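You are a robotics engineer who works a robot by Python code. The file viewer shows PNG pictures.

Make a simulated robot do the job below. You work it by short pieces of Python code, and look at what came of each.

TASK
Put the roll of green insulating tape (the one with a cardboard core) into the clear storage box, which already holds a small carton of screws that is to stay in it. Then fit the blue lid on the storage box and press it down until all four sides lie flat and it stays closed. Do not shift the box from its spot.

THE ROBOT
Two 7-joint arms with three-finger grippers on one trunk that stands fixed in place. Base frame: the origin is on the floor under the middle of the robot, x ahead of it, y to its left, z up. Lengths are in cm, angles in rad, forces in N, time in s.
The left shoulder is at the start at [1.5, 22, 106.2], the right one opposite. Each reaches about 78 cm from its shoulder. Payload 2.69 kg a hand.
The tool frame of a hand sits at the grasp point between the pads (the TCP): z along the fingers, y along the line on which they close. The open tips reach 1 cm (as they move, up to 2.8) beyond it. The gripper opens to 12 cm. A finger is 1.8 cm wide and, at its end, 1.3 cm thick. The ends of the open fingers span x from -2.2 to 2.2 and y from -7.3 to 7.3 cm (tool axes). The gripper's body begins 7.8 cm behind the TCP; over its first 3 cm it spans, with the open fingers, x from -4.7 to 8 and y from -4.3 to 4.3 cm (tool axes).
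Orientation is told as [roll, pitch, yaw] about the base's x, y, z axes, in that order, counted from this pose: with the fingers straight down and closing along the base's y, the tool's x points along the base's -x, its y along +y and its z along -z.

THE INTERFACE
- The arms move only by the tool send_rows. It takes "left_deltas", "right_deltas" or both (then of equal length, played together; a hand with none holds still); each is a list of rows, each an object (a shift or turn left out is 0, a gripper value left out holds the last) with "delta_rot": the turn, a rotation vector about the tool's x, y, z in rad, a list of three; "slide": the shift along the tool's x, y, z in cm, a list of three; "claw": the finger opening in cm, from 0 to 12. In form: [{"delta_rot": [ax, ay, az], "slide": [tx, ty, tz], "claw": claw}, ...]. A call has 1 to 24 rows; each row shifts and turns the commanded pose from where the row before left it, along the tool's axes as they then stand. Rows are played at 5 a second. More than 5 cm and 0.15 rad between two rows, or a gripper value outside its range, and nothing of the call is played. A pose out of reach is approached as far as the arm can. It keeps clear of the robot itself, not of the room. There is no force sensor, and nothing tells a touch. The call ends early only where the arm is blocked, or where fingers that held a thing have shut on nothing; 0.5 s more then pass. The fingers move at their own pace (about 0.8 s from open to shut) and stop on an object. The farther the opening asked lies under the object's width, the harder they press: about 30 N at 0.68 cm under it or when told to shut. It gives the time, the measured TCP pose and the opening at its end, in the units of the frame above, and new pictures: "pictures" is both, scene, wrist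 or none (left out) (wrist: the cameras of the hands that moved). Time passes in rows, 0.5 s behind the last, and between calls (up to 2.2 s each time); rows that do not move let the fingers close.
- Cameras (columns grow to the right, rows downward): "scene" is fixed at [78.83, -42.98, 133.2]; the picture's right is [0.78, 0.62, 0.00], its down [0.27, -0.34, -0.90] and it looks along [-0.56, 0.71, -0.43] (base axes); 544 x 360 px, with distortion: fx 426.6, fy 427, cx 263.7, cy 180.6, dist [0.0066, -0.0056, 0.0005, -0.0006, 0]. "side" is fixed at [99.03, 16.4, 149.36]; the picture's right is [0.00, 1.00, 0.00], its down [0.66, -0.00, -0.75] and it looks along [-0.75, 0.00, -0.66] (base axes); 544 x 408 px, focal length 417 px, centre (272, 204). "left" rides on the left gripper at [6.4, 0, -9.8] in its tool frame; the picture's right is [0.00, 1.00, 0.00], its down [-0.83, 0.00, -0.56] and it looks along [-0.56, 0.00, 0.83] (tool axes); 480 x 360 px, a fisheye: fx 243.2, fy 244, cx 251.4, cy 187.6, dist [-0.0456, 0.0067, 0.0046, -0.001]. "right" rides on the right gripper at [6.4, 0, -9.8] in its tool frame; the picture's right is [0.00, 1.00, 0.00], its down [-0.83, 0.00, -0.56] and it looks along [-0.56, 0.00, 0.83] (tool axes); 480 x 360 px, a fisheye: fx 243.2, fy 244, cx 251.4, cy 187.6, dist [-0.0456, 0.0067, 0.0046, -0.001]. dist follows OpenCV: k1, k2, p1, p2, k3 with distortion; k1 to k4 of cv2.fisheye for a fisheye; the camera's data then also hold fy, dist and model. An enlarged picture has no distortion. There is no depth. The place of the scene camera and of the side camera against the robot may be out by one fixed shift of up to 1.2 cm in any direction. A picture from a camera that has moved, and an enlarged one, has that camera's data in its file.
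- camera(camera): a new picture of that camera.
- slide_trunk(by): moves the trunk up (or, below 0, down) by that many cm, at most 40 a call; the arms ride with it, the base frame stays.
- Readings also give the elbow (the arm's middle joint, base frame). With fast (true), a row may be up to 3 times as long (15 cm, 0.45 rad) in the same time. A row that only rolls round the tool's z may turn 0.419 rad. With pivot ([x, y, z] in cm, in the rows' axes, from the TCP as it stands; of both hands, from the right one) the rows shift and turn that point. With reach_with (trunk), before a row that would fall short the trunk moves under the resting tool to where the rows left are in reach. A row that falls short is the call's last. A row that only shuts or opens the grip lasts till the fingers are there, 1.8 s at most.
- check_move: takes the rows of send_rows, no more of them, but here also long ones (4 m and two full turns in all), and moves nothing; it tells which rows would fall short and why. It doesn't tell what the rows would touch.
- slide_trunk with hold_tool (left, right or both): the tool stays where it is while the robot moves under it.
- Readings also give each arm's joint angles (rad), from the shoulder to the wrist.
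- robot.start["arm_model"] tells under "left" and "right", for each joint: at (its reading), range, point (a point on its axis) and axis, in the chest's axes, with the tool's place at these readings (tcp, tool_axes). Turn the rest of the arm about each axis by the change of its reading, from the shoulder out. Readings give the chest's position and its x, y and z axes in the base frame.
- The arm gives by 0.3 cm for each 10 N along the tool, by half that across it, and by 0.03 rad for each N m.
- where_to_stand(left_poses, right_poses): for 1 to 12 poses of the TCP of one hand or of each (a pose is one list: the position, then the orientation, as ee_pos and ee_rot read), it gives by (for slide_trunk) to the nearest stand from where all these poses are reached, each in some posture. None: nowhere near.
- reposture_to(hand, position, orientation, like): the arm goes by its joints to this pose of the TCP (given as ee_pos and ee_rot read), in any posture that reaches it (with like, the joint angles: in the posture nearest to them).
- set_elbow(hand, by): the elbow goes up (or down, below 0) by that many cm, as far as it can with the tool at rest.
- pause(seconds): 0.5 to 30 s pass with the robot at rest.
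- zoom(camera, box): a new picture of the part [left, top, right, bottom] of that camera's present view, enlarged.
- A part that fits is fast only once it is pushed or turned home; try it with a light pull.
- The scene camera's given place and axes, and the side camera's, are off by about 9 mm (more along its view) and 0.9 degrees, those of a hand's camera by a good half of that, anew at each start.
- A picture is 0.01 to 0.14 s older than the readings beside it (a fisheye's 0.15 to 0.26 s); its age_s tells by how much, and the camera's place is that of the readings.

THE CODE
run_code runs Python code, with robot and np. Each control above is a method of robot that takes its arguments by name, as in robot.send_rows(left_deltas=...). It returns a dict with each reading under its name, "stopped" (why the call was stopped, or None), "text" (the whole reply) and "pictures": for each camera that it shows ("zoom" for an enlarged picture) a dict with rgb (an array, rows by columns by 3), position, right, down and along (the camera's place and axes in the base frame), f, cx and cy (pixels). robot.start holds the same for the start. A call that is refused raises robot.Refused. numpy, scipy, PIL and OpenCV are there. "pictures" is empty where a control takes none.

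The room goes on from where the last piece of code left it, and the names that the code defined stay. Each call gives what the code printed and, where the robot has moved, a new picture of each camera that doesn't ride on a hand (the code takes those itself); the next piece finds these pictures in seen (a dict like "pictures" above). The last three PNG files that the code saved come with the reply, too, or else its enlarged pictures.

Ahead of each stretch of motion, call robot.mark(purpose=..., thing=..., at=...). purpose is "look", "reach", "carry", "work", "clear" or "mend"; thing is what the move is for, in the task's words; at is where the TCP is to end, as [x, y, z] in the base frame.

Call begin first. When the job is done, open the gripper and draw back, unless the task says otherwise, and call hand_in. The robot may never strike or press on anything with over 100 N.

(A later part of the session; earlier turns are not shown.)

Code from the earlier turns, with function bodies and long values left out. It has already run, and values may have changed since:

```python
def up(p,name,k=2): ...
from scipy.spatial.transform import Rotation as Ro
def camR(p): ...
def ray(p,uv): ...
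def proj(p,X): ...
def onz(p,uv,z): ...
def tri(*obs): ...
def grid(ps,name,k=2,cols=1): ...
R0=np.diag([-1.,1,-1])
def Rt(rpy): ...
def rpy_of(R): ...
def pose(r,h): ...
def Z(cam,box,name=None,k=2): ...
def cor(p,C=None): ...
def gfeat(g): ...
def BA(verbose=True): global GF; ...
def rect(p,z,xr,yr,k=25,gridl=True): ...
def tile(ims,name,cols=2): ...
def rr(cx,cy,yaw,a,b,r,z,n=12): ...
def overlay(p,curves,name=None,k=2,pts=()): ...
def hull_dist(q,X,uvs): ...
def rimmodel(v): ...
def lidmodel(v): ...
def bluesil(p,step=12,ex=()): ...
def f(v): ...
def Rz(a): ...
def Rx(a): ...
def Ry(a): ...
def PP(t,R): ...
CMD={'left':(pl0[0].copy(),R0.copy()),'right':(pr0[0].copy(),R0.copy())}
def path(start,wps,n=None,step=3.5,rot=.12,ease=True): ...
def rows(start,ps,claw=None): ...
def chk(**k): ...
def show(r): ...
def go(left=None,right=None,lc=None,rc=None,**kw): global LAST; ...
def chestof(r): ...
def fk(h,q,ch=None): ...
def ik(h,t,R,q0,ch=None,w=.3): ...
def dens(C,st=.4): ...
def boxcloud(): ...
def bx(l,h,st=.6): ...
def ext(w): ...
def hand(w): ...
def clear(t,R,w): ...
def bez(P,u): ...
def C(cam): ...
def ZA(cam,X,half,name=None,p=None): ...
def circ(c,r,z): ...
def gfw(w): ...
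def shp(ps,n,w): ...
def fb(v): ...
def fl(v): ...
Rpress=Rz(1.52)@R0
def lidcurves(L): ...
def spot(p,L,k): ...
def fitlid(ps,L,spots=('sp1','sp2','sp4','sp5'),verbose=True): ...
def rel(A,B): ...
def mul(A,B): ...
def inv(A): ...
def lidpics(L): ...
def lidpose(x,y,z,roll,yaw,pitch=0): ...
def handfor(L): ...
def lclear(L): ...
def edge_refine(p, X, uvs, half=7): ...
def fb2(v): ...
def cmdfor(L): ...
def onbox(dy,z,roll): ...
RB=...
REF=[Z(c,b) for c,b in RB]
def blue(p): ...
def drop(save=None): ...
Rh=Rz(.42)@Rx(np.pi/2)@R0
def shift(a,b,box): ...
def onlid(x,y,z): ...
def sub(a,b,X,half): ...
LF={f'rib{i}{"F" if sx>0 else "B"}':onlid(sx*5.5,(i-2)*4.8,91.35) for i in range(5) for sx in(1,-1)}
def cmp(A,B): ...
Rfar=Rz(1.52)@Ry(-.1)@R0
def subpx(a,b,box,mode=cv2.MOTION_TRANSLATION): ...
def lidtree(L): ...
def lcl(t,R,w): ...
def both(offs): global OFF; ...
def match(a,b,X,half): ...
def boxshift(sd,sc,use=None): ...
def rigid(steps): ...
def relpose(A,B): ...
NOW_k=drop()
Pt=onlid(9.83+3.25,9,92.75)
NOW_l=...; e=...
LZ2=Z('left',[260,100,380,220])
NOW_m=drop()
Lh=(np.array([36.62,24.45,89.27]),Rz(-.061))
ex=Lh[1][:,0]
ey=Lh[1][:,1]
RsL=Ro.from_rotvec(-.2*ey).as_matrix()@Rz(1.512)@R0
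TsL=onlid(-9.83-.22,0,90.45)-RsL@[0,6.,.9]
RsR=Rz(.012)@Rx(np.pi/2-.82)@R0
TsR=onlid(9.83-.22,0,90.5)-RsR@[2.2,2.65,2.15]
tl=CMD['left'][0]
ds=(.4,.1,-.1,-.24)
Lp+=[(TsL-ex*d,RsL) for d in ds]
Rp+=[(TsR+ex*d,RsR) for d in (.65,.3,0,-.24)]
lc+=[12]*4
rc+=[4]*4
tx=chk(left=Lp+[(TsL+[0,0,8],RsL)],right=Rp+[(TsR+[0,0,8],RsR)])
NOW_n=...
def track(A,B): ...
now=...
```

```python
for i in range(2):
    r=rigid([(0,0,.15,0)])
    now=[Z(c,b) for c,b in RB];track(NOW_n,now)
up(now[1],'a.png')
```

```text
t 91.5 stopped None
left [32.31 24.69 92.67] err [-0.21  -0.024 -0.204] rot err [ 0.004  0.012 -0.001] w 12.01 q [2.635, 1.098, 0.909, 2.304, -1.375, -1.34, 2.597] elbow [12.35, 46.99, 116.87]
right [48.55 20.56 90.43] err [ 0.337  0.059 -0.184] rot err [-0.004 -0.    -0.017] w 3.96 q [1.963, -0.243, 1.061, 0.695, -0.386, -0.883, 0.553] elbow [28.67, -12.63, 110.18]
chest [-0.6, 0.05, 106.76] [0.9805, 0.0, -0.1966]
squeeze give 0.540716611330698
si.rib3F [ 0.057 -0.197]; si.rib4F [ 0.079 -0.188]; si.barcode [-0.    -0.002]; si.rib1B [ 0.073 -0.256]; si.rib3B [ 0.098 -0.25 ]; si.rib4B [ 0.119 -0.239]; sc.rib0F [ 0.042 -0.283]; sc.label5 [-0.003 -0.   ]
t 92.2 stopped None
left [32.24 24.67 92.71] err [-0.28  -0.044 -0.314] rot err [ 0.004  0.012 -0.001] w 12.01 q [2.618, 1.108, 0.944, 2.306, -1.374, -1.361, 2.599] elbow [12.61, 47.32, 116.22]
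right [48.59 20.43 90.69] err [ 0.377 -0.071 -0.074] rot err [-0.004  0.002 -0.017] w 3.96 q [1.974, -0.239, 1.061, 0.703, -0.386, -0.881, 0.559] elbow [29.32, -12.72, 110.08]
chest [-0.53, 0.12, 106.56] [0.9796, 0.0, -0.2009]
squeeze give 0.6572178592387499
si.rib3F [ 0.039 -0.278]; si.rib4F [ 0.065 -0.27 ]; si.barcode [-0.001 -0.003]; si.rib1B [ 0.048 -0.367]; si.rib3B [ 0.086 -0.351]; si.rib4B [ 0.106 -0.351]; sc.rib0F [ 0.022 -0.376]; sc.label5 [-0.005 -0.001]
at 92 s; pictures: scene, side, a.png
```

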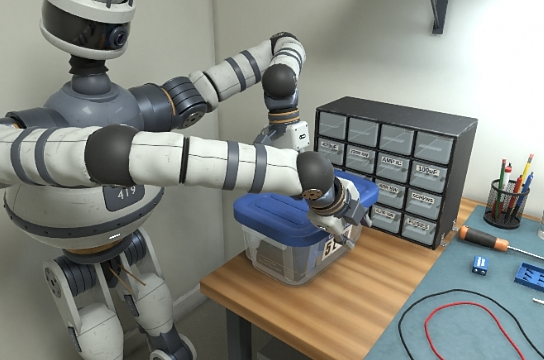

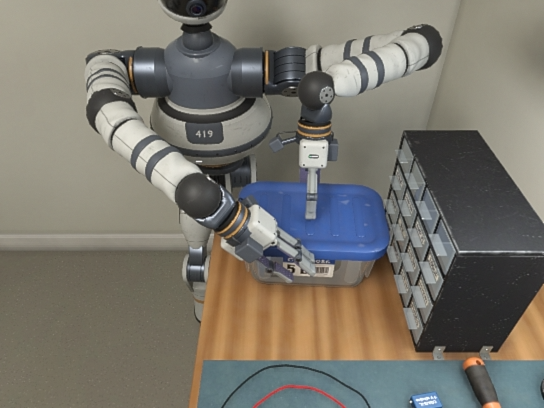

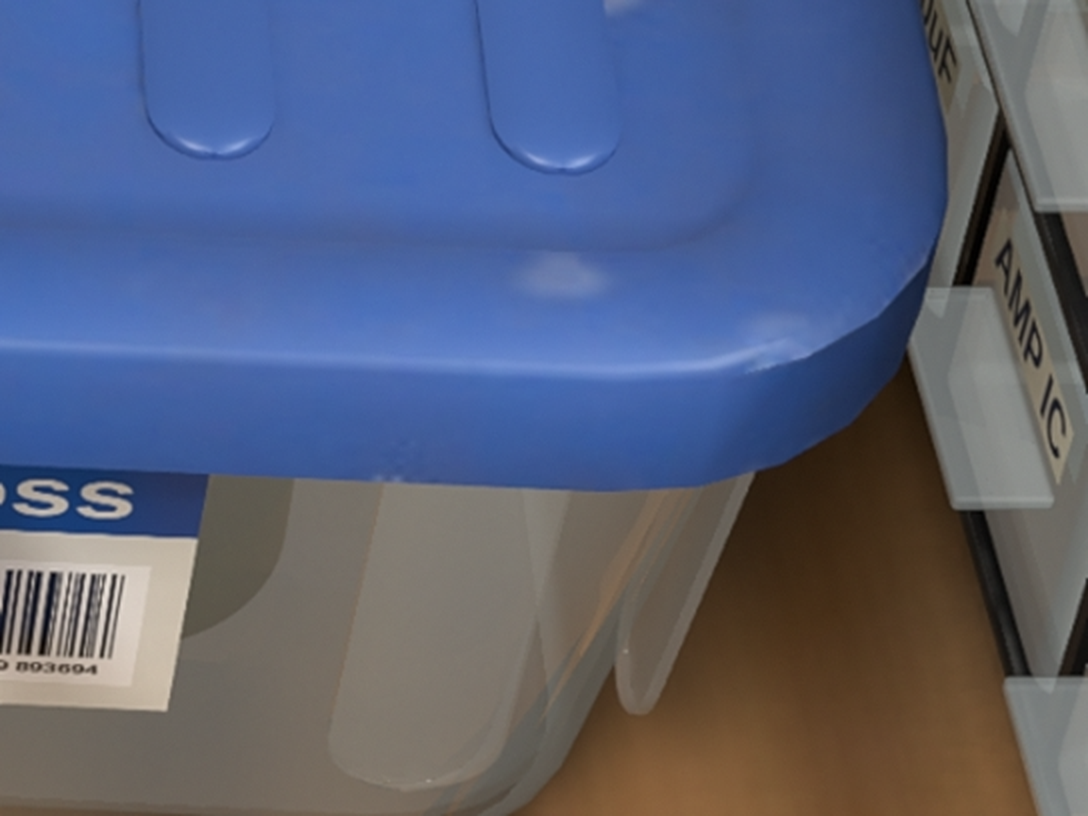

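```python
r=rigid([(0,-.03,z,0) for z in (.5,1.3,2.8,4.8,6.6,7.6,7.6,6.6,4.8,3.1,2.1,1.75)])
Lg=(np.array([36.6,24.5,91.45]),Rz(-.061));ps=lidpics(Lg);Lu=fitlid(ps,Lg,spots=('sp1','sp2'));fitlid(ps,Lu,spots=())
bs=boxshift(Z('side',[230,178,392,300]),Z('scene',[225,160,385,266]))
overlay(ps[0],lidcurves(Lu),'a.png')
```

```text
t 95.0 stopped None
left [32.14 24.54 94.39] err [-0.38  -0.144 -0.384] rot err [ 0.004  0.008 -0.002] w 12.01 q [2.611, 1.114, 1.019, 2.288, -1.333, -1.417, 2.59] elbow [12.67, 47.37, 116.32]
right [48.62 20.39 92.51] err [ 0.407 -0.081 -0.004] rot err [-0.004 -0.    -0.01 ] w 3.96 q [1.993, -0.234, 1.114, 0.691, -0.431, -0.925, 0.588] elbow [28.98, -12.85, 110.78]
chest [-0.55, 0.13, 106.56] [0.9797, 0.0, -0.2006]
squeeze give 0.7814894733093578
lid [36.536 24.399 91.522] rpy [ 0.004 -0.001 -0.063] rms 0.048 [74, 133] [0.118 0.149 0.1   0.115]
lid [36.465 24.429 91.457] rpy [ 0.002 -0.    -0.059] rms 0.036 [74, 133] []
box shift [ 0.247 -0.074 -0.01 ] 6 0.17
at 95 s; pictures: scene, side, a.png
```

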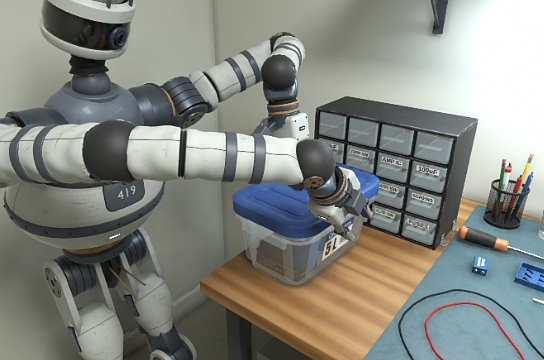

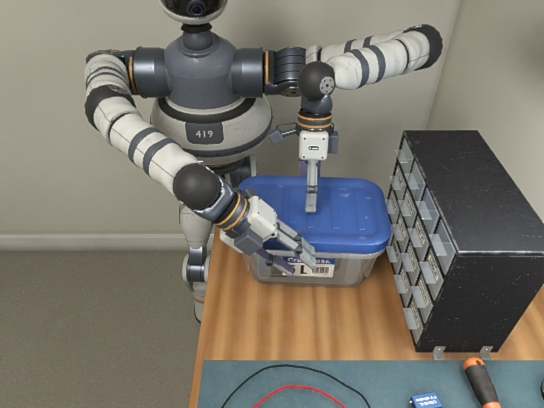

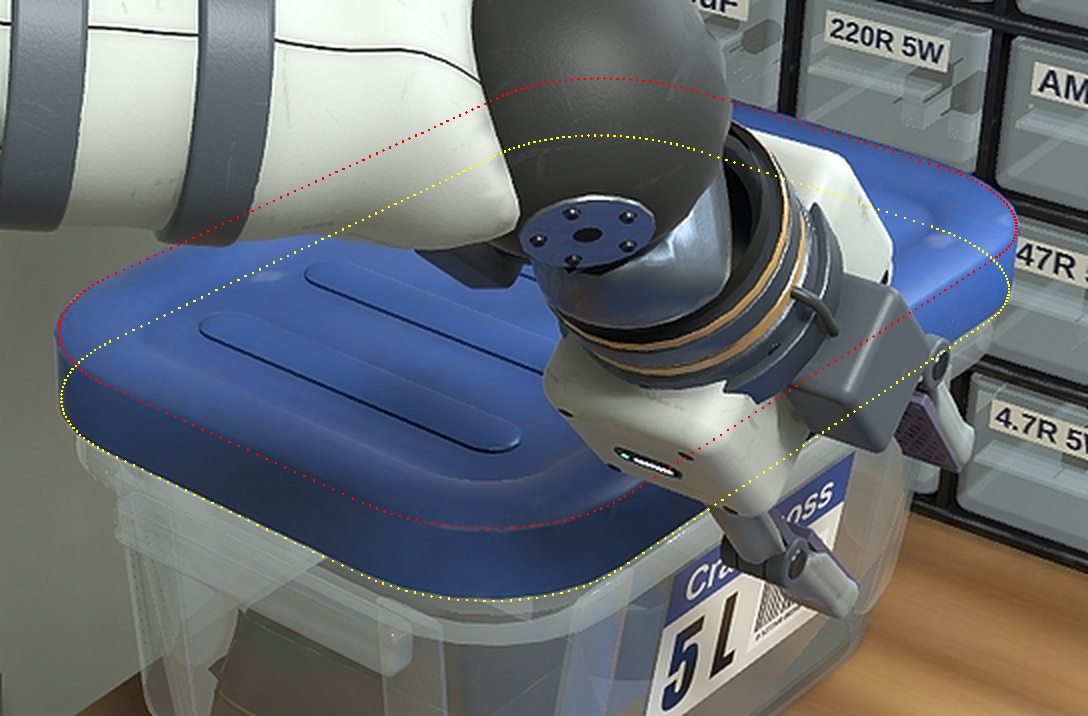

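```python
robot.mark(purpose='carry',thing='blue lid (level onto the box)',at=[float(x) for x in TsR])
r=rigid([(.09,.08,z,0) for z in (-.15,-.55,-1.,-1.45,-1.85,-2.1,-2.22)])
Lg=(np.array([36.63,24.48,89.3]),Rz(-.061));ps=lidpics(Lg);Lu=fitlid(ps,Lg,spots=('sp1','sp2'))
if not r['stopped'] and Lu[0][2]<89.55:
    Lh=(np.array([36.63,24.48,89.27]),Rz(-.062));ex=Lh[1][:,0];ey=Lh[1][:,1]
    tl,Rl_=CMD['left'];tr,Rr_=CMD['right']
    Tc=onlid(0,0,93.85);Rback=np.array([50.,-3,93.])
    Lp=[(tl-ex*.28,Rl_),(tl-ex*.9,Rl_),(tl-ex*1.4+[0,0,1.3],Rl_),(tl-ex*1.2+[0,0,3.7],Rl_)]
    Rp=[(tr+ex*.3,Rr_),(tr+ex*1.,Rr_),(tr+ex*1.6+[0,-.6,.8],Rr_),(tr+ex*1.8+[0,-2.4,2.],Rr_)]
    Lp+=path(Lp[-1],[(Tc+[-1.5,0,3.5],Rpress),(Tc+[0,0,1.5],Rpress)],n=7)
    Rp+=path(Rp[-1],[(Rp[-1][0]+[0,-7,.8],Rr_),(Rback,Rr_)],n=7)
    tx=chk(left=Lp,right=Rp);print(tx)
    if 'every' in tx:
        robot.mark(purpose='clear',thing='blue lid',at=[float(x) for x in Rback])
        r=go(left=Lp,right=Rp,lc=[12]*4+[8,4,0,0,0,0,0])
        NOW_o=[Z(c,b) for c,b in RB];print(relpose(REF,NOW_o))
        Z('scene',[215,150,395,290],'a.png')
```

```text
t 96.8 stopped None
left [32.19 24.66 92.28] err [-0.42  -0.104 -0.274] rot err [0.002 0.009 0.   ] w 12.01 q [2.573, 1.122, 0.979, 2.311, -1.398, -1.37, 2.608] elbow [12.71, 47.03, 115.71]
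right [48.55 20.6  90.24] err [ 0.247  0.049 -0.054] rot err [-0.004 -0.    -0.012] w 3.96 q [1.95, -0.243, 1.098, 0.681, -0.435, -0.895, 0.565] elbow [29.16, -12.71, 109.45]
chest [-0.55, 0.12, 106.56] [0.9797, 0.0, -0.2006]
squeeze give 0.6562260681703503
lid [36.634 24.517 89.336] rpy [-0.004  0.003 -0.06 ] rms 0.052 [72, 129] [0.125 0.129 0.114 0.087]
every row is in reach
t 99.5 stopped None
left [36.69 24.59 95.22] err [ 0.06  0.11 -0.13] rot err [ 0.004  0.002 -0.005] w 0.0 q [2.496, 0.902, 1.033, 1.909, -1.152, -1.496, 2.386] elbow [17.4, 43.61, 118.09]
right [49.76 -2.98 92.84] err [-0.24  0.02 -0.16] rot err [-0.002  0.003  0.   ] w 3.96 q [2.108, 0.45, 1.068, 1.246, -0.454, -0.967, 0.361] elbow [27.57, -32.43, 113.82]
chest [-0.53, 0.13, 106.53] [0.9793, -0.0001, -0.2022]
lid on box: x 0.024 y 0.038 z 0.001 yaw -0.0025; box [ 0.241 -0.112  0.    -0.006] n (13, np.float64(0.04)),(6, np.float64(0.1))
at 100 s; pictures: scene, side, a.png
```

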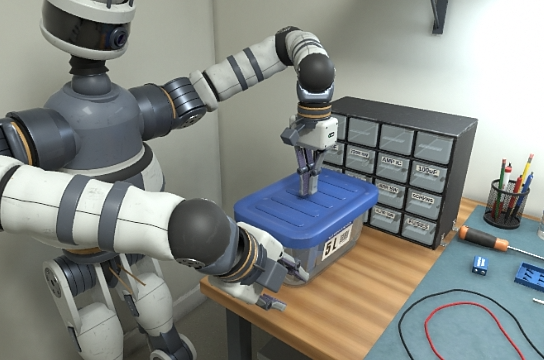

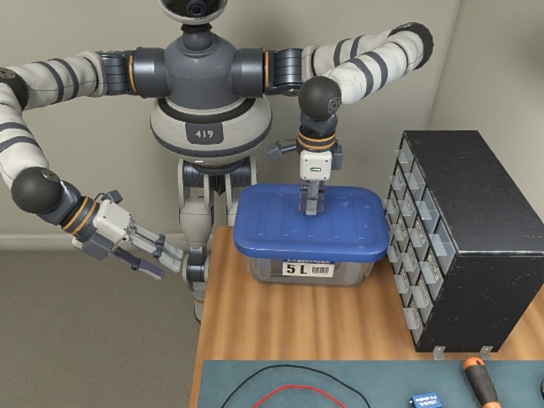

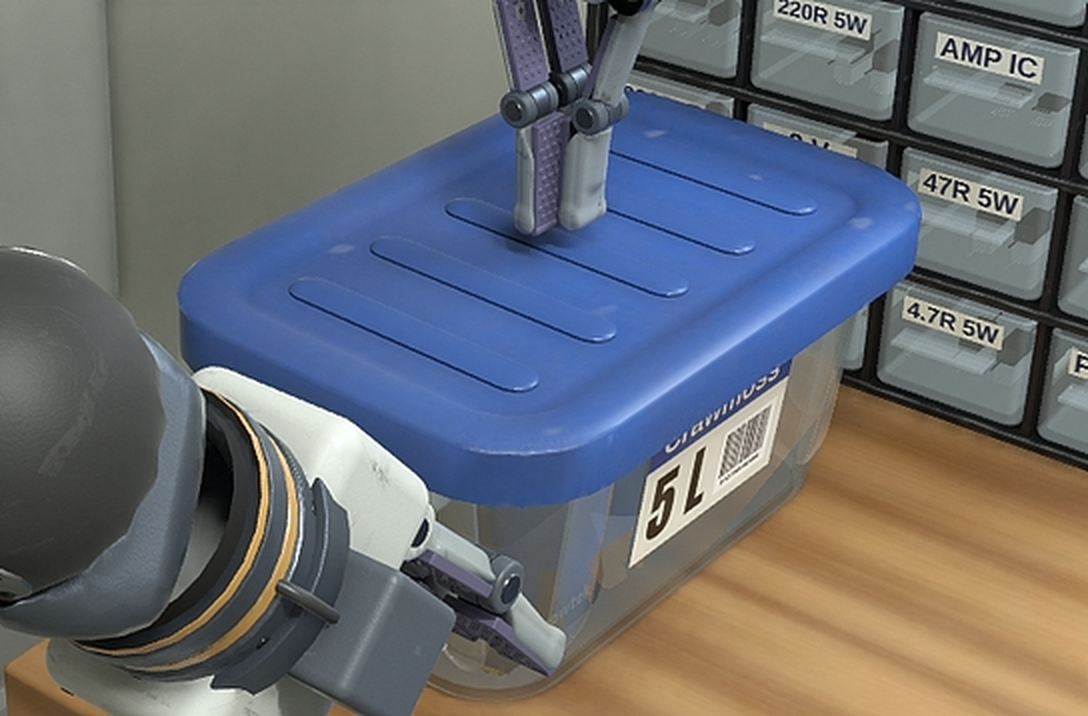

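```python
robot.mark(purpose='work',thing='blue lid',at=[float(x) for x in Tc])
r=go(left=[(Tc+[0,0,d],Rpress) for d in (.7,.2,-.2,-.6,-.95,-1.25,-1.45)+(-1.55,)*9])
NOW_p=[Z(c,b) for c,b in RB];print('loaded',relpose(NOW_o,NOW_p));cmp(NOW_o,NOW_p)
Z('scene',[270,160,350,213],'a.png')
```

```text
t 102.8 stopped None
left [36.46 24.52 93.76] err [-0.17  0.04  1.46] rot err [ 0.002 -0.008 -0.005] w 0.0 q [2.482, 0.909, 1.009, 1.937, -1.182, -1.45, 2.402] elbow [17.45, 43.51, 117.84]
right [49.69 -3.07 92.89] err [-0.31 -0.07 -0.11] rot err [-0.004  0.004  0.001] w 3.96 q [2.107, 0.449, 1.066, 1.243, -0.452, -0.972, 0.36] elbow [27.8, -32.37, 113.74]
chest [-0.69, -0.06, 106.55] [0.9798, 0.0001, -0.2]
loaded lid on box: x -0.001 y 0.001 z -0.004 yaw -0.0003; box [ 0.006 -0.017 -0.     0.   ] n (14, np.float64(0.02)),(7, np.float64(0.05))
0 side rib0F [-0.016  0.009]; rib1F [-0.015  0.007]; label5 [-0.015  0.006]
1 side rib3F [-0.017  0.006]; rib4F [-0.016  0.006]; sp2 [-0.016  0.005]; barcode [-0.013  0.002]
2 scene rib0F [-0.006  0.012]; label5 [-0.005  0.011]; barcode [-0.004  0.009]
3 scene rib1F [-0.007  0.013]; rib2F [-0.006  0.011]; rib3F [-0.004  0.011]; rib4F [-0.002  0.01 ]; sp2 [-0.003  0.01 ]
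4 side rib0B [-0.022  0.006]; rib1B [-0.024  0.009]
5 side rib4B [-0.012  0.005]; sp5 [-0.012  0.004]
at 103 s; pictures: scene, side, a.png
```

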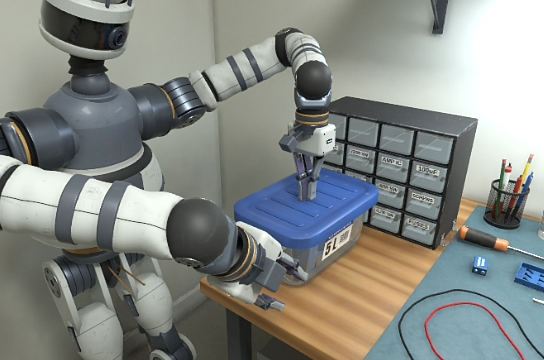

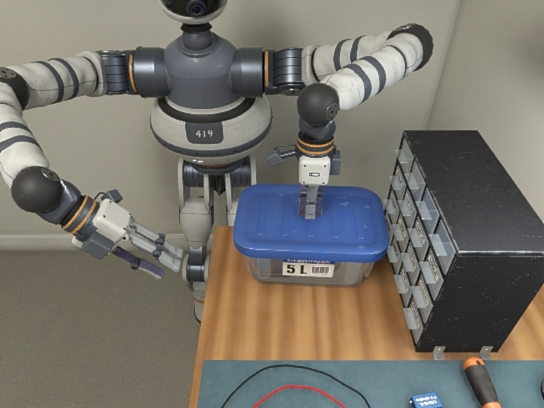

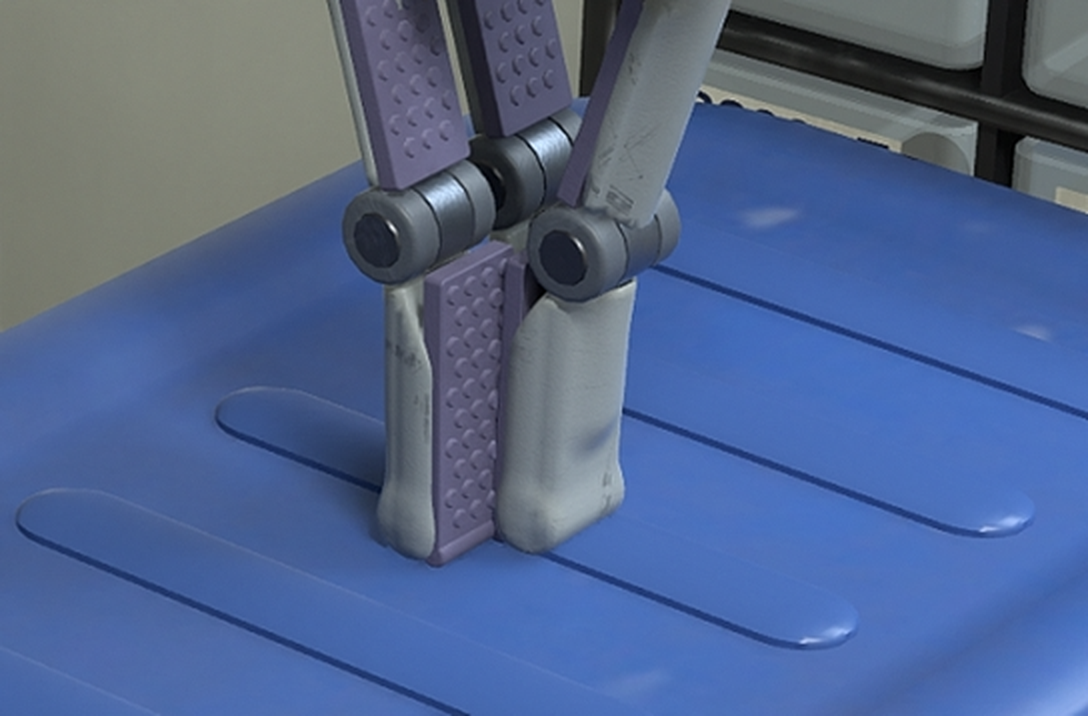

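```python
Lh=(np.array([36.67,24.5,89.27]),Rz(-.063));ex=Lh[1][:,0];ey=Lh[1][:,1];LT=lidtree(Lh)
Pt=onlid(11.21,8,92.6)
robot.mark(purpose='work',thing='blue lid (light check that it holds)',at=[float(x) for x in Pt])
Lp=[(Tc+[0,0,d],Rpress) for d in (-1.2,-.8,-.4,0,.5,1.6)]
Lp+=path(Lp[-1],[(Tc+[2.5,1.5,2.8],Rpress),(Pt+ex*.5+[0,0,3.6],Rpress),(Pt+ex*1.1+[0,0,1.8],Rpress),(Pt+ex*.7,Rpress)],n=8)
tx=chk(left=Lp);print(tx,[lcl(t,R,0) for t,R in Lp])
if 'every' in tx:
    r=go(left=Lp)
    if not r['stopped']:
        NOW_q=[Z(c,b) for c,b in RB];print('unloaded',relpose(NOW_o,NOW_q))
        r=go(left=[(Pt+ex*(d+.05),Rpress) for d in (.4,.2,.05,-.08,-.16)])
        print('finger at',(pose(r,'left')[0]-Lh[0])@ex)
        NOW_r=[Z(c,b) for c,b in RB];print('nudged',relpose(NOW_q,NOW_r));cmp(NOW_q,NOW_r)
    Z('scene',[290,160,420,260],'a.png')
```

```text
every row is in reach [0.13, 0.31, 0.1, 0.2, 0.33, 1.42, 2.19, 2.62, 2.59, 2.26, 2.13, 2.0, 1.11, 0.76]
t 106.1 stopped None
left [49.13 31.56 92.28] err [ 0.07  -0.174 -0.32 ] rot err [ 0.001 -0.001 -0.005] w 0.0 q [2.244, 0.709, 1.007, 1.21, -1.157, -1.484, 1.897] elbow [23.47, 39.1, 115.83]
right [49.84 -2.98 92.8 ] err [-0.16  0.02 -0.2 ] rot err [0.003 0.005 0.001] w 3.96 q [2.1, 0.45, 1.07, 1.237, -0.449, -0.972, 0.356] elbow [27.59, -32.12, 113.57]
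chest [-0.55, 0.08, 106.52] [0.98, 0.0, -0.1992]
unloaded lid on box: x 0.002 y -0.004 z 0.002 yaw -0.0004; box [ 0.004 -0.019 -0.     0.   ] n (9, np.float64(0.06)),(7, np.float64(0.01))
t 107.5 stopped None
left [48.18 31.7  92.46] err [-0.072 -0.085 -0.14 ] rot err [ 0.001 -0.001 -0.005] w 0.0 q [2.271, 0.738, 0.997, 1.272, -1.162, -1.48, 1.925] elbow [22.57, 40.06, 115.94]
right [49.83 -2.96 92.76] err [-0.17  0.04 -0.24] rot err [0.003 0.005 0.001] w 3.96 q [2.1, 0.45, 1.07, 1.237, -0.449, -0.972, 0.356] elbow [27.64, -32.26, 113.73]
chest [-0.55, 0.08, 106.52] [0.98, 0.0, -0.1992]
finger at 11.033865955717541
nudged lid on box: x 0.002 y -0.000 z 0.001 yaw -0.0001; box [-0.    -0.001  0.     0.   ] n (9, np.float64(0.02)),(7, np.float64(0.01))
0 side rib0F [0.003 0.001]; rib1F [-0.001 -0.   ]; label5 [-0. -0.]
1 side rib3F [-0.021 -0.003]; barcode [ 0. -0.]
2 scene rib0F [ 0.    -0.001]; label5 [ 0. -0.]; barcode [-0.  0.]
3 scene rib1F [0.002 0.001]; rib2F [0.004 0.002]; rib3F [0. 0.]; rib4F [0. 0.]; rib4B [0.002 0.001]; sp5 [0.001 0.   ]
4 side rib0B [-0.007  0.001]; rib1B [-0.001 -0.002]
5 side
at 107 s; pictures: scene, side, a.png
```

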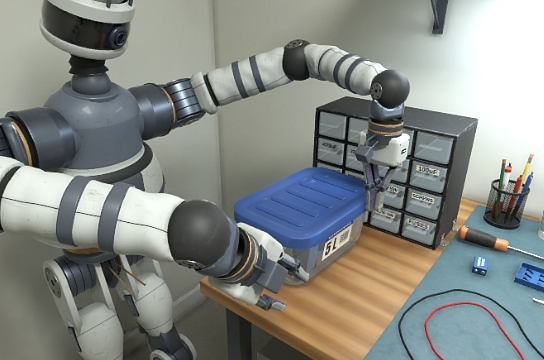

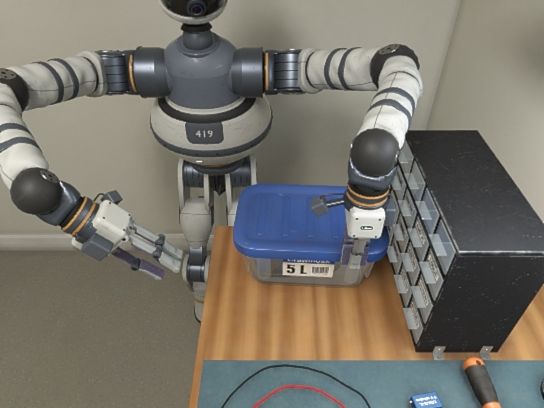

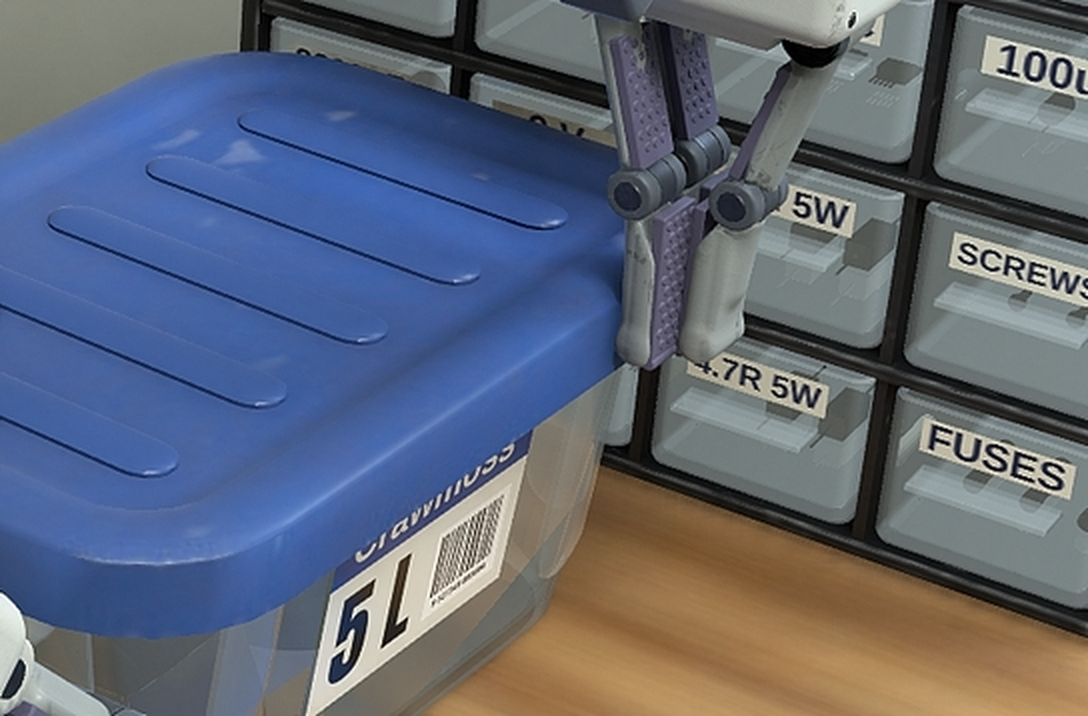

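```python
Z('left',[220,100,340,220],'b.png')
r=go(left=[(Pt+ex*(d+.05),Rpress) for d in (-.26,-.36)])
print('finger at',(pose(r,'left')[0]-Lh[0])@ex)
NOW_s=[Z(c,b) for c,b in RB];print('nudged',relpose(NOW_r,NOW_s));cmp(NOW_r,NOW_s)
Z('left',[220,100,340,220],'a.png')
```

```text
t 108.0 stopped None
left [48.06 31.62 92.41] err [ 0.008 -0.178 -0.19 ] rot err [ 0.001 -0.001 -0.005] w 0.0 q [2.272, 0.744, 0.995, 1.281, -1.164, -1.477, 1.927] elbow [22.31, 40.0, 115.83]
right [49.83 -2.96 92.76] err [-0.17  0.04 -0.24] rot err [0.003 0.005 0.001] w 3.96 q [2.1, 0.45, 1.07, 1.237, -0.449, -0.972, 0.354] elbow [27.64, -32.26, 113.73]
chest [-0.55, 0.08, 106.52] [0.98, 0.0, -0.1991]
finger at 10.919140683664722
nudged lid on box: x -0.058 y -0.017 z -0.012 yaw -0.0009; box [-0.001 -0.008  0.     0.001] n (15, np.float64(0.08)),(7, np.float64(0.05))
0 side rib0F [-0.024 -0.034]; rib1F [-0.026 -0.033]; label5 [ 0.    -0.001]
1 side rib3F [-0.009 -0.035]; rib4F [ 0.012 -0.038]; sp2 [ 0.004 -0.032]; barcode [ 0. -0.]
2 scene rib0F [-0.061 -0.   ]; label5 [-0.001 -0.   ]; barcode [-0.001 -0.   ]
3 scene rib1F [-0.062  0.   ]; rib2F [-0.067 -0.001]; rib3F [-0.067  0.   ]; rib4F [-0.069 -0.001]; rib4B [-0.078 -0.002]; sp2 [-0.116  0.025]; sp5 [-0.075 -0.001]
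4 side rib0B [-0.022 -0.026]; rib1B [-0.033 -0.029]
5 side rib3B [ 0.02  -0.026]; rib4B [ 0.02  -0.025]; sp5 [ 0.021 -0.027]
at 108 s; pictures: scene, side, b.png, a.png
```

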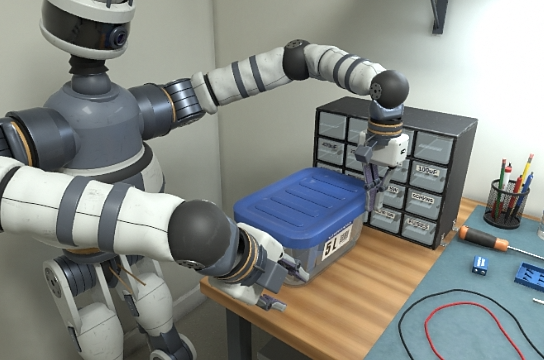

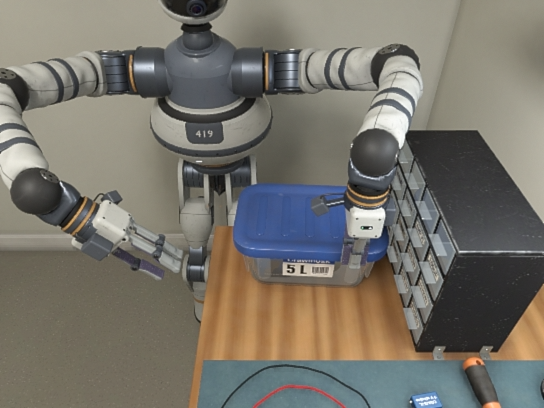

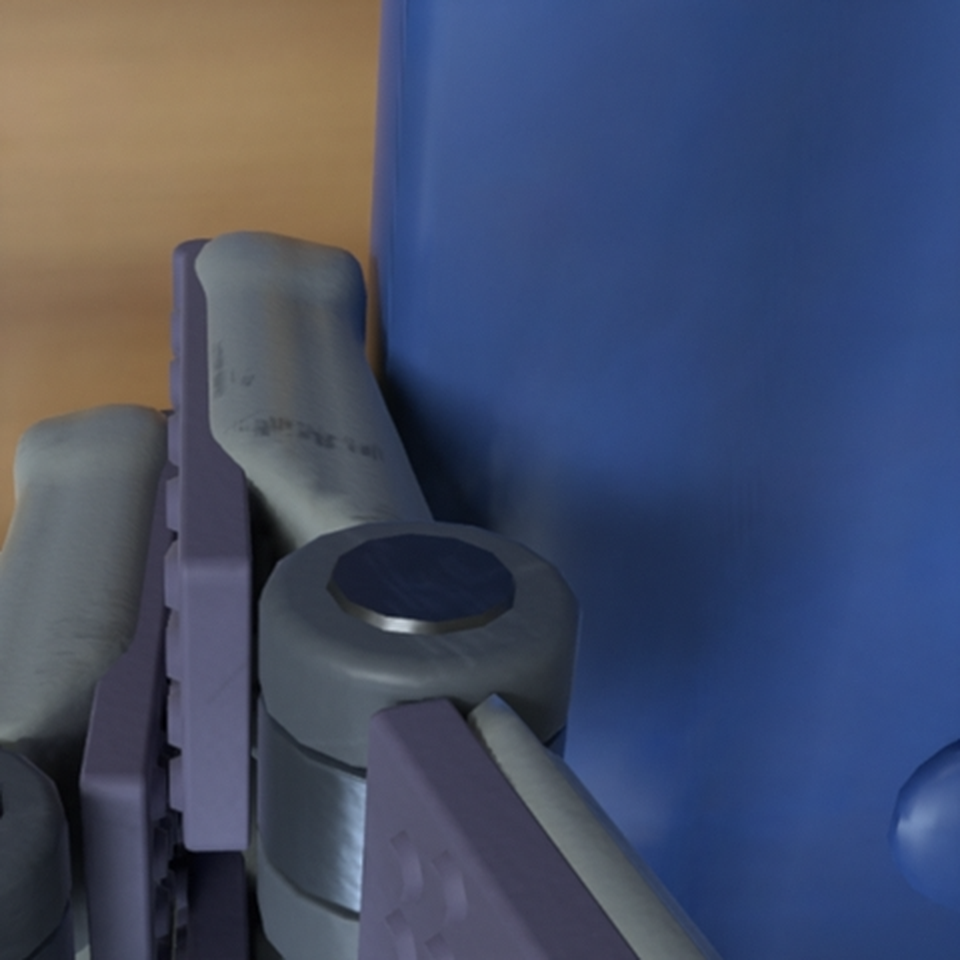

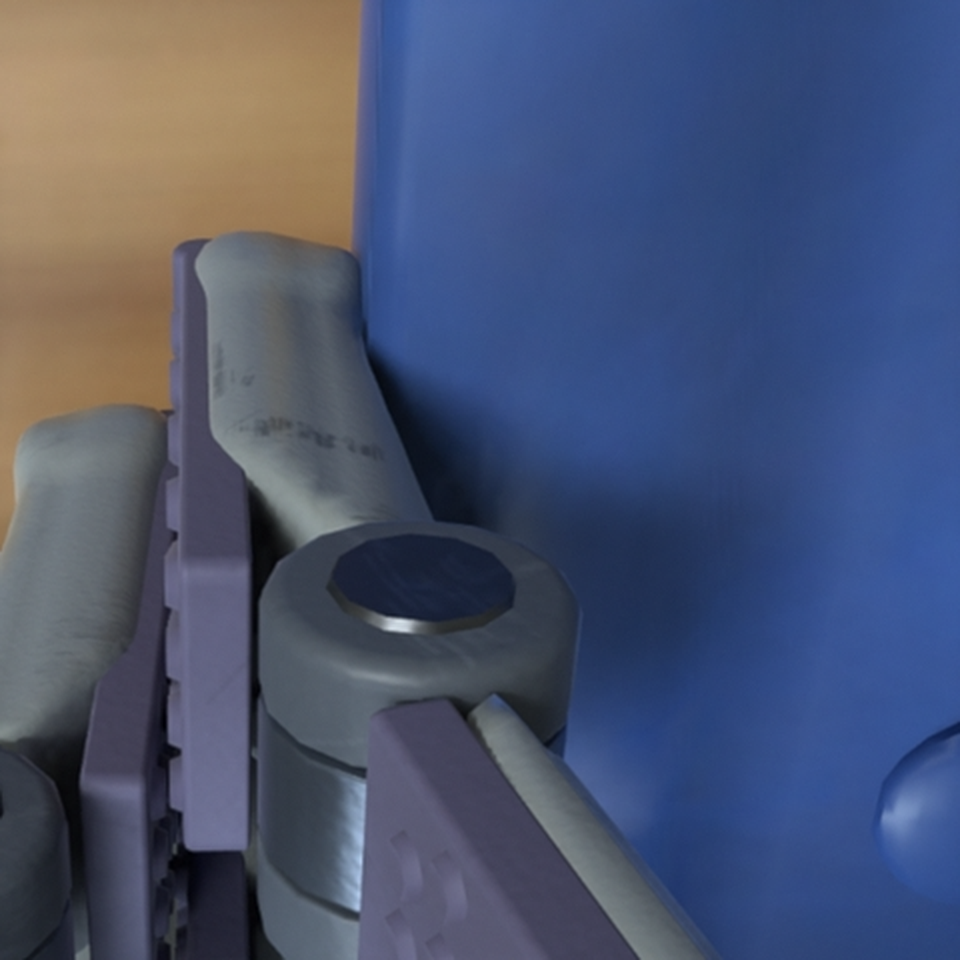

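```python
Lh=(np.array([36.62,24.47,89.27]),Rz(-.062));ex=Lh[1][:,0];ey=Lh[1][:,1];LT=lidtree(Lh)
def presspose(x,y,R): return onlid(x,y,91.72)-R[:,2]*2.5,R
def hop(P,R,first=False,depth=1.35):
    t0,R0_=CMD['left']
    if first: Lp=[(t0+ex*.6,R0_),(t0+ex*.9+[0,0,1.5],R0_),(t0+ex*.6+[0,0,3.5],R0_)];mid=[]
    else:
        b=t0.copy();b[2]=94.2;Lp=[(b+[0,0,-.6],R0_),(b+[0,0,.2],R0_),(b+[0,0,1.4],R0_)]
        d=P-b;d[2]=0;d/=np.linalg.norm(d);mid=[(b+d*2.5+[0,0,2.4],R0_)]
    d=P-Lp[-1][0];d[2]=0;d/=np.linalg.norm(d)
    Lp+=path(Lp[-1],mid+[(P-d*2.5+[0,0,2.4],R),(P+[0,0,1.3],R)],step=4)
    return Lp+[(P+[0,0,z],R) for z in (.5,0,-.5,-.95,-depth,-depth)]
first=True
for nm,x,y,R in (('front far',7.3,11.8,Rfar),('back far',-7.3,11.8,Rfar),('back near',-7.3,-11.6,Rpress),('front near',7.3,-11.6,Rpress)):
    P,R=presspose(x,y,R);Lp=hop(P,R,first);first=False
    tx=chk(left=Lp);print(nm,tx)
    if 'every' not in tx: break
    robot.mark(purpose='work',thing=f'blue lid ({nm} corner)',at=[float(v) for v in P])
    r=go(left=Lp)
    now=[Z(c,b) for c,b in RB];print(relpose(NOW_s,now));track(NOW_s,now)
    if r['stopped']: break
Z('scene',[215,150,395,290],'a.png')
```

```text
front far every row is in reach
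t 110.8 stopped None
left [44.66 35.43 94.35] err [ 0.036 -0.116  1.492] rot err [ 0.004 -0.011 -0.004] w 0.0 q [2.365, 0.869, 0.976, 1.45, -1.285, -1.543, 1.977] elbow [19.4, 42.94, 116.72]
right [49.63 -3.23 92.47] err [-0.37 -0.23 -0.53] rot err [ 0.004  0.009 -0.   ] w 3.96 q [2.079, 0.443, 1.068, 1.225, -0.445, -0.976, 0.347] elbow [28.21, -32.31, 113.44]
chest [-0.87, -0.13, 106.78] [0.9819, 0.0002, -0.1896]
lid on box: x 0.029 y 0.026 z -0.001 yaw -0.0028; box [ 0.036 -0.029 -0.     0.002] n (8, np.float64(0.08)),(6, np.float64(0.12))
si.rib3F [0.002 0.05 ]; si.rib4F [0.417 0.28 ]; si.barcode [-0.006  0.03 ]; si.rib1B [-0.003  0.009]; si.rib3B [-0.586  0.451]; si.rib4B [-0.488 -0.293]; sc.rib0F [0.047 0.022]; sc.label5 [0.019 0.024]
back far every row is in reach
t 113.6 stopped None
left [29.95 36.4  94.45] err [-0.102 -0.05   1.592] rot err [-0.007  0.002 -0.005] w 0.0 q [2.677, 1.337, 0.916, 2.101, -1.358, -1.742, 2.22] elbow [8.38, 49.63, 112.2]
right [49.66 -3.04 92.69] err [-0.34 -0.04 -0.31] rot err [ 0.004  0.007 -0.   ] w 3.96 q [2.08, 0.445, 1.068, 1.225, -0.445, -0.974, 0.347] elbow [28.21, -32.31, 113.44]
chest [-0.86, -0.13, 106.8] [0.982, 0.0002, -0.1886]
lid on box: x -0.006 y 0.001 z 0.002 yaw 0.0009; box [-0.01  -0.003  0.    -0.002] n (9, np.float64(0.07)),(7, np.float64(0.08))
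si.rib3F [-0.008 -0.01 ]; si.rib4F [0.764 0.251]; si.barcode [-0.018 -0.006]; si.rib1B [-0.002 -0.003]; si.rib3B [-0.131 -0.295]; si.rib4B [ 0.882 -0.028]; sc.rib0F [-0.02  -0.009]; sc.label5 [-0.014 -0.002]
back near every row is in reach
t 117.1 stopped None
left [28.54 13.26 94.24] err [-0.075 -0.085  1.37 ] rot err [ 0.005 -0.004  0.003] w 0.0 q [2.539, 0.665, 1.101, 2.21, -1.056, -1.29, 2.85] elbow [19.71, 37.94, 122.17]
right [49.67 -3.06 92.69] err [-0.33 -0.06 -0.31] rot err [ 0.001  0.007 -0.002] w 3.96 q [2.087, 0.447, 1.068, 1.23, -0.447, -0.974, 0.351] elbow [27.63, -32.38, 113.68]
chest [-0.8, -0.01, 106.71] [0.981, 0.0, -0.1941]
lid on box: x 0.005 y -0.013 z 0.035 yaw -0.0000; box [-0.065 -0.024  0.     0.001] n (8, np.float64(0.12)),(7, np.float64(0.45))
si.rib3F [-0.034 -0.075]; si.rib4F [0.755 0.168]; si.barcode [-0.019 -0.057]; si.rib1B [-0.043 -0.025]; si.rib3B [-0.153 -0.36 ]; si.rib4B [ 0.301 -0.017]; sc.rib0F [-0.053 -0.007]; sc.label5 [-0.032 -0.029]
front near every row is in reach
t 120.0 stopped None
left [43.01 12.43 94.24] err [-0.177 -0.01   1.37 ] rot err [-0.001 -0.008  0.   ] w 0.0 q [2.327, 0.45, 1.091, 1.555, -1.065, -1.386, 2.456] elbow [24.92, 32.37, 119.67]
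right [49.64 -3.07 92.74] err [-0.36 -0.07 -0.26] rot err [ 0.003  0.008 -0.   ] w 3.96 q [2.084, 0.449, 1.077, 1.23, -0.454, -0.976, 0.356] elbow [27.58, -32.3, 113.76]
chest [-0.85, -0.01, 106.71] [0.9811, 0.0, -0.1936]
lid on box: x 0.010 y -0.003 z 0.004 yaw 0.0003; box [-0.01  -0.047 -0.     0.003] n (5, np.float64(0.05)),(6, np.float64(0.06))
si.rib3F [-0.035 -0.015]; si.rib4F [0.751 0.23 ]; si.barcode [-0.024 -0.015]; si.rib1B [-0.051  0.033]; si.rib4B [ 0.122 -0.13 ]; sc.label5 [-0.017  0.014]
at 120 s; pictures: scene, side, a.png
```

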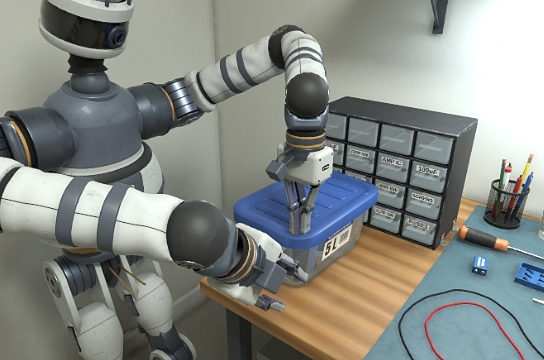

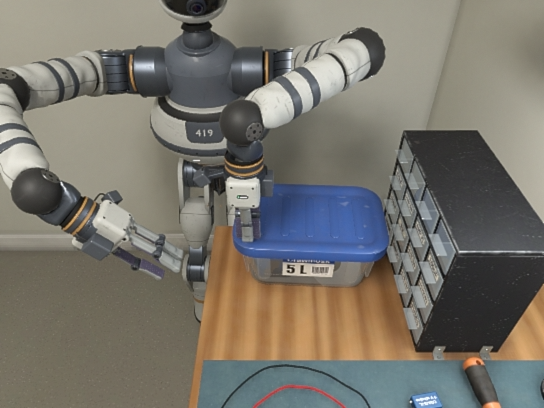

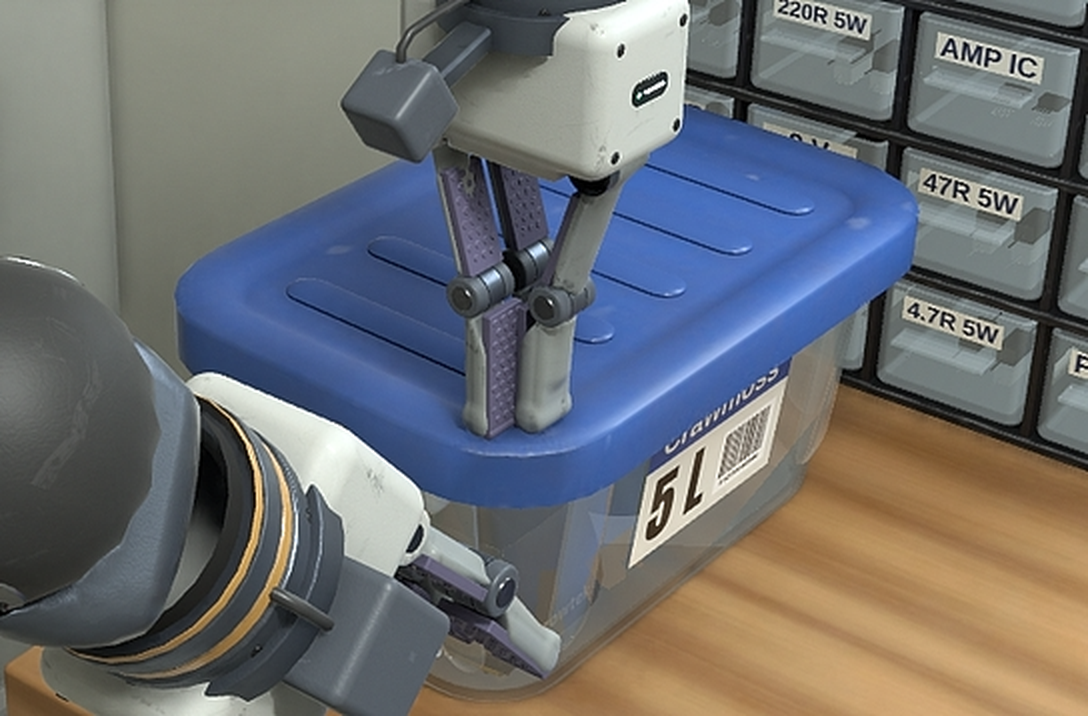

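```python
b=CMD['left'][0].copy();b[2]=94.2
Lp=[(b+[0,0,z],Rpress) for z in (-.8,-.3,.3,1.5)];Lp+=path(Lp[-1],[(b+[-1.3,2,2.8],Rpress),(onlid(0,-2,97.4),Rpress)],n=5)
Tlook=np.array([44.6,6.,83.6])
Rp=path(CMD['right'],[(Tlook,Rh)],n=9)
tx=chk(left=Lp,right=Rp);print(tx,[clear(t,R,4) for t,R in Rp],[round((hand(4)@R.T+t)[:,2].min(),1) for t,R in Rp])
if 'every' in tx:
    robot.mark(purpose='look',thing='joint between the blue lid and the storage box',at=[float(v) for v in Tlook])
    r=go(left=Lp,right=Rp)
    NOW_t=[Z(c,b) for c,b in RB];print(relpose(NOW_o,NOW_t))
    U0=C('right');up(U0,'a.png')
    U1=ZA('right',onlid(-9.5,-5,90.5),40,'b.png',p=U0);U2=ZA('right',onlid(-2,14.5,90.5),40,'c.png',p=U0)
```

```text
right hand would fall short: row 8, 9 (row 8: the arm is stretched; short by 0.3 cm and 0.017 rad; the last pose is in reach with the trunk moved by -15.0 cm; with reach_with the robot looks for a place from which the rows are in reach) [9.48, 8.19, 6.99, 5.9, 4.9, 4.03, 3.42, 3.22, 3.14] [np.float64(88.0), np.float64(86.8), np.float64(85.7), np.float64(84.6), np.float64(83.5), np.float64(82.5), np.float64(81.3), np.float64(80.0), np.float64(79.3)]
at 120 s; pictures: scene, side
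```

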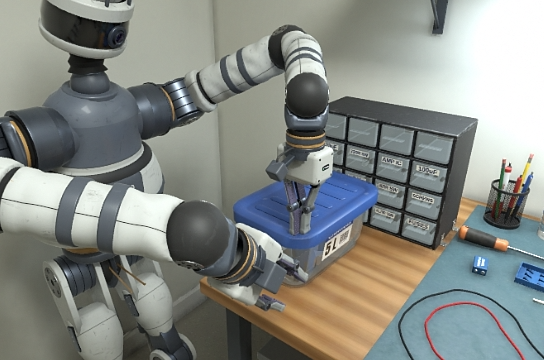

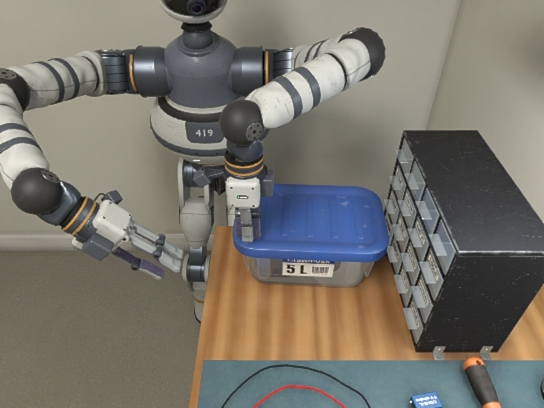

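```python
Tlook=np.array([45.,6.5,83.6]);Rlook=Rz(.1)@Rx(np.pi/2)@R0
Rp=path(CMD['right'],[(Tlook,Rlook)],n=9)
tx=chk(left=Lp,right=Rp);print(tx,[clear(t,R,4) for t,R in Rp],[round((hand(4)@R.T+t)[:,2].min(),1) for t,R in Rp])
if 'every' in tx:
    robot.mark(purpose='look',thing='joint between the blue lid and the storage box',at=[float(v) for v in Tlook])
    r=go(left=Lp,right=Rp)
    NOW_t=[Z(c,b) for c,b in RB];print(relpose(NOW_o,NOW_t))
    U0=C('right');up(U0,'a.png')
    U1=ZA('right',onlid(-9.5,-5,90.5),40,'b.png',p=U0);U2=ZA('right',onlid(-2,14.5,90.5),40,'c.png',p=U0)
```

```text
every row is in reach [9.46, 8.1, 6.82, 5.64, 4.5, 3.47, 2.8, 2.71, 2.34] [np.float64(88.0), np.float64(86.8), np.float64(85.7), np.float64(84.6), np.float64(83.6), np.float64(82.6), np.float64(81.3), np.float64(80.0), np.float64(79.3)]
t 122.4 stopped None
left [36.37 22.23 97.34] err [-0.126 -0.244 -0.06 ] rot err [-0.    -0.004 -0.002] w 0.0 q [2.539, 0.84, 1.052, 1.895, -1.087, -1.504, 2.429] elbow [17.68, 41.96, 119.66]
right [44.98  6.57 83.43] err [-0.02  0.07 -0.17] rot err [-0.     0.002  0.004] w 3.96 q [1.307, 0.37, 1.588, 1.04, -0.072, -0.991, -0.419] elbow [26.65, -30.05, 93.37]
chest [-0.46, -0.06, 106.48] [0.9792, 0.0001, -0.2031]
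lid on box: x -0.057 y -0.030 z 0.000 yaw 0.0003; box [-0.012 -0.048  0.     0.002] n (13, np.float64(0.04)),(6, np.float64(0.02))
at 122 s; pictures: scene, side, a.png, b.png, c.png
```

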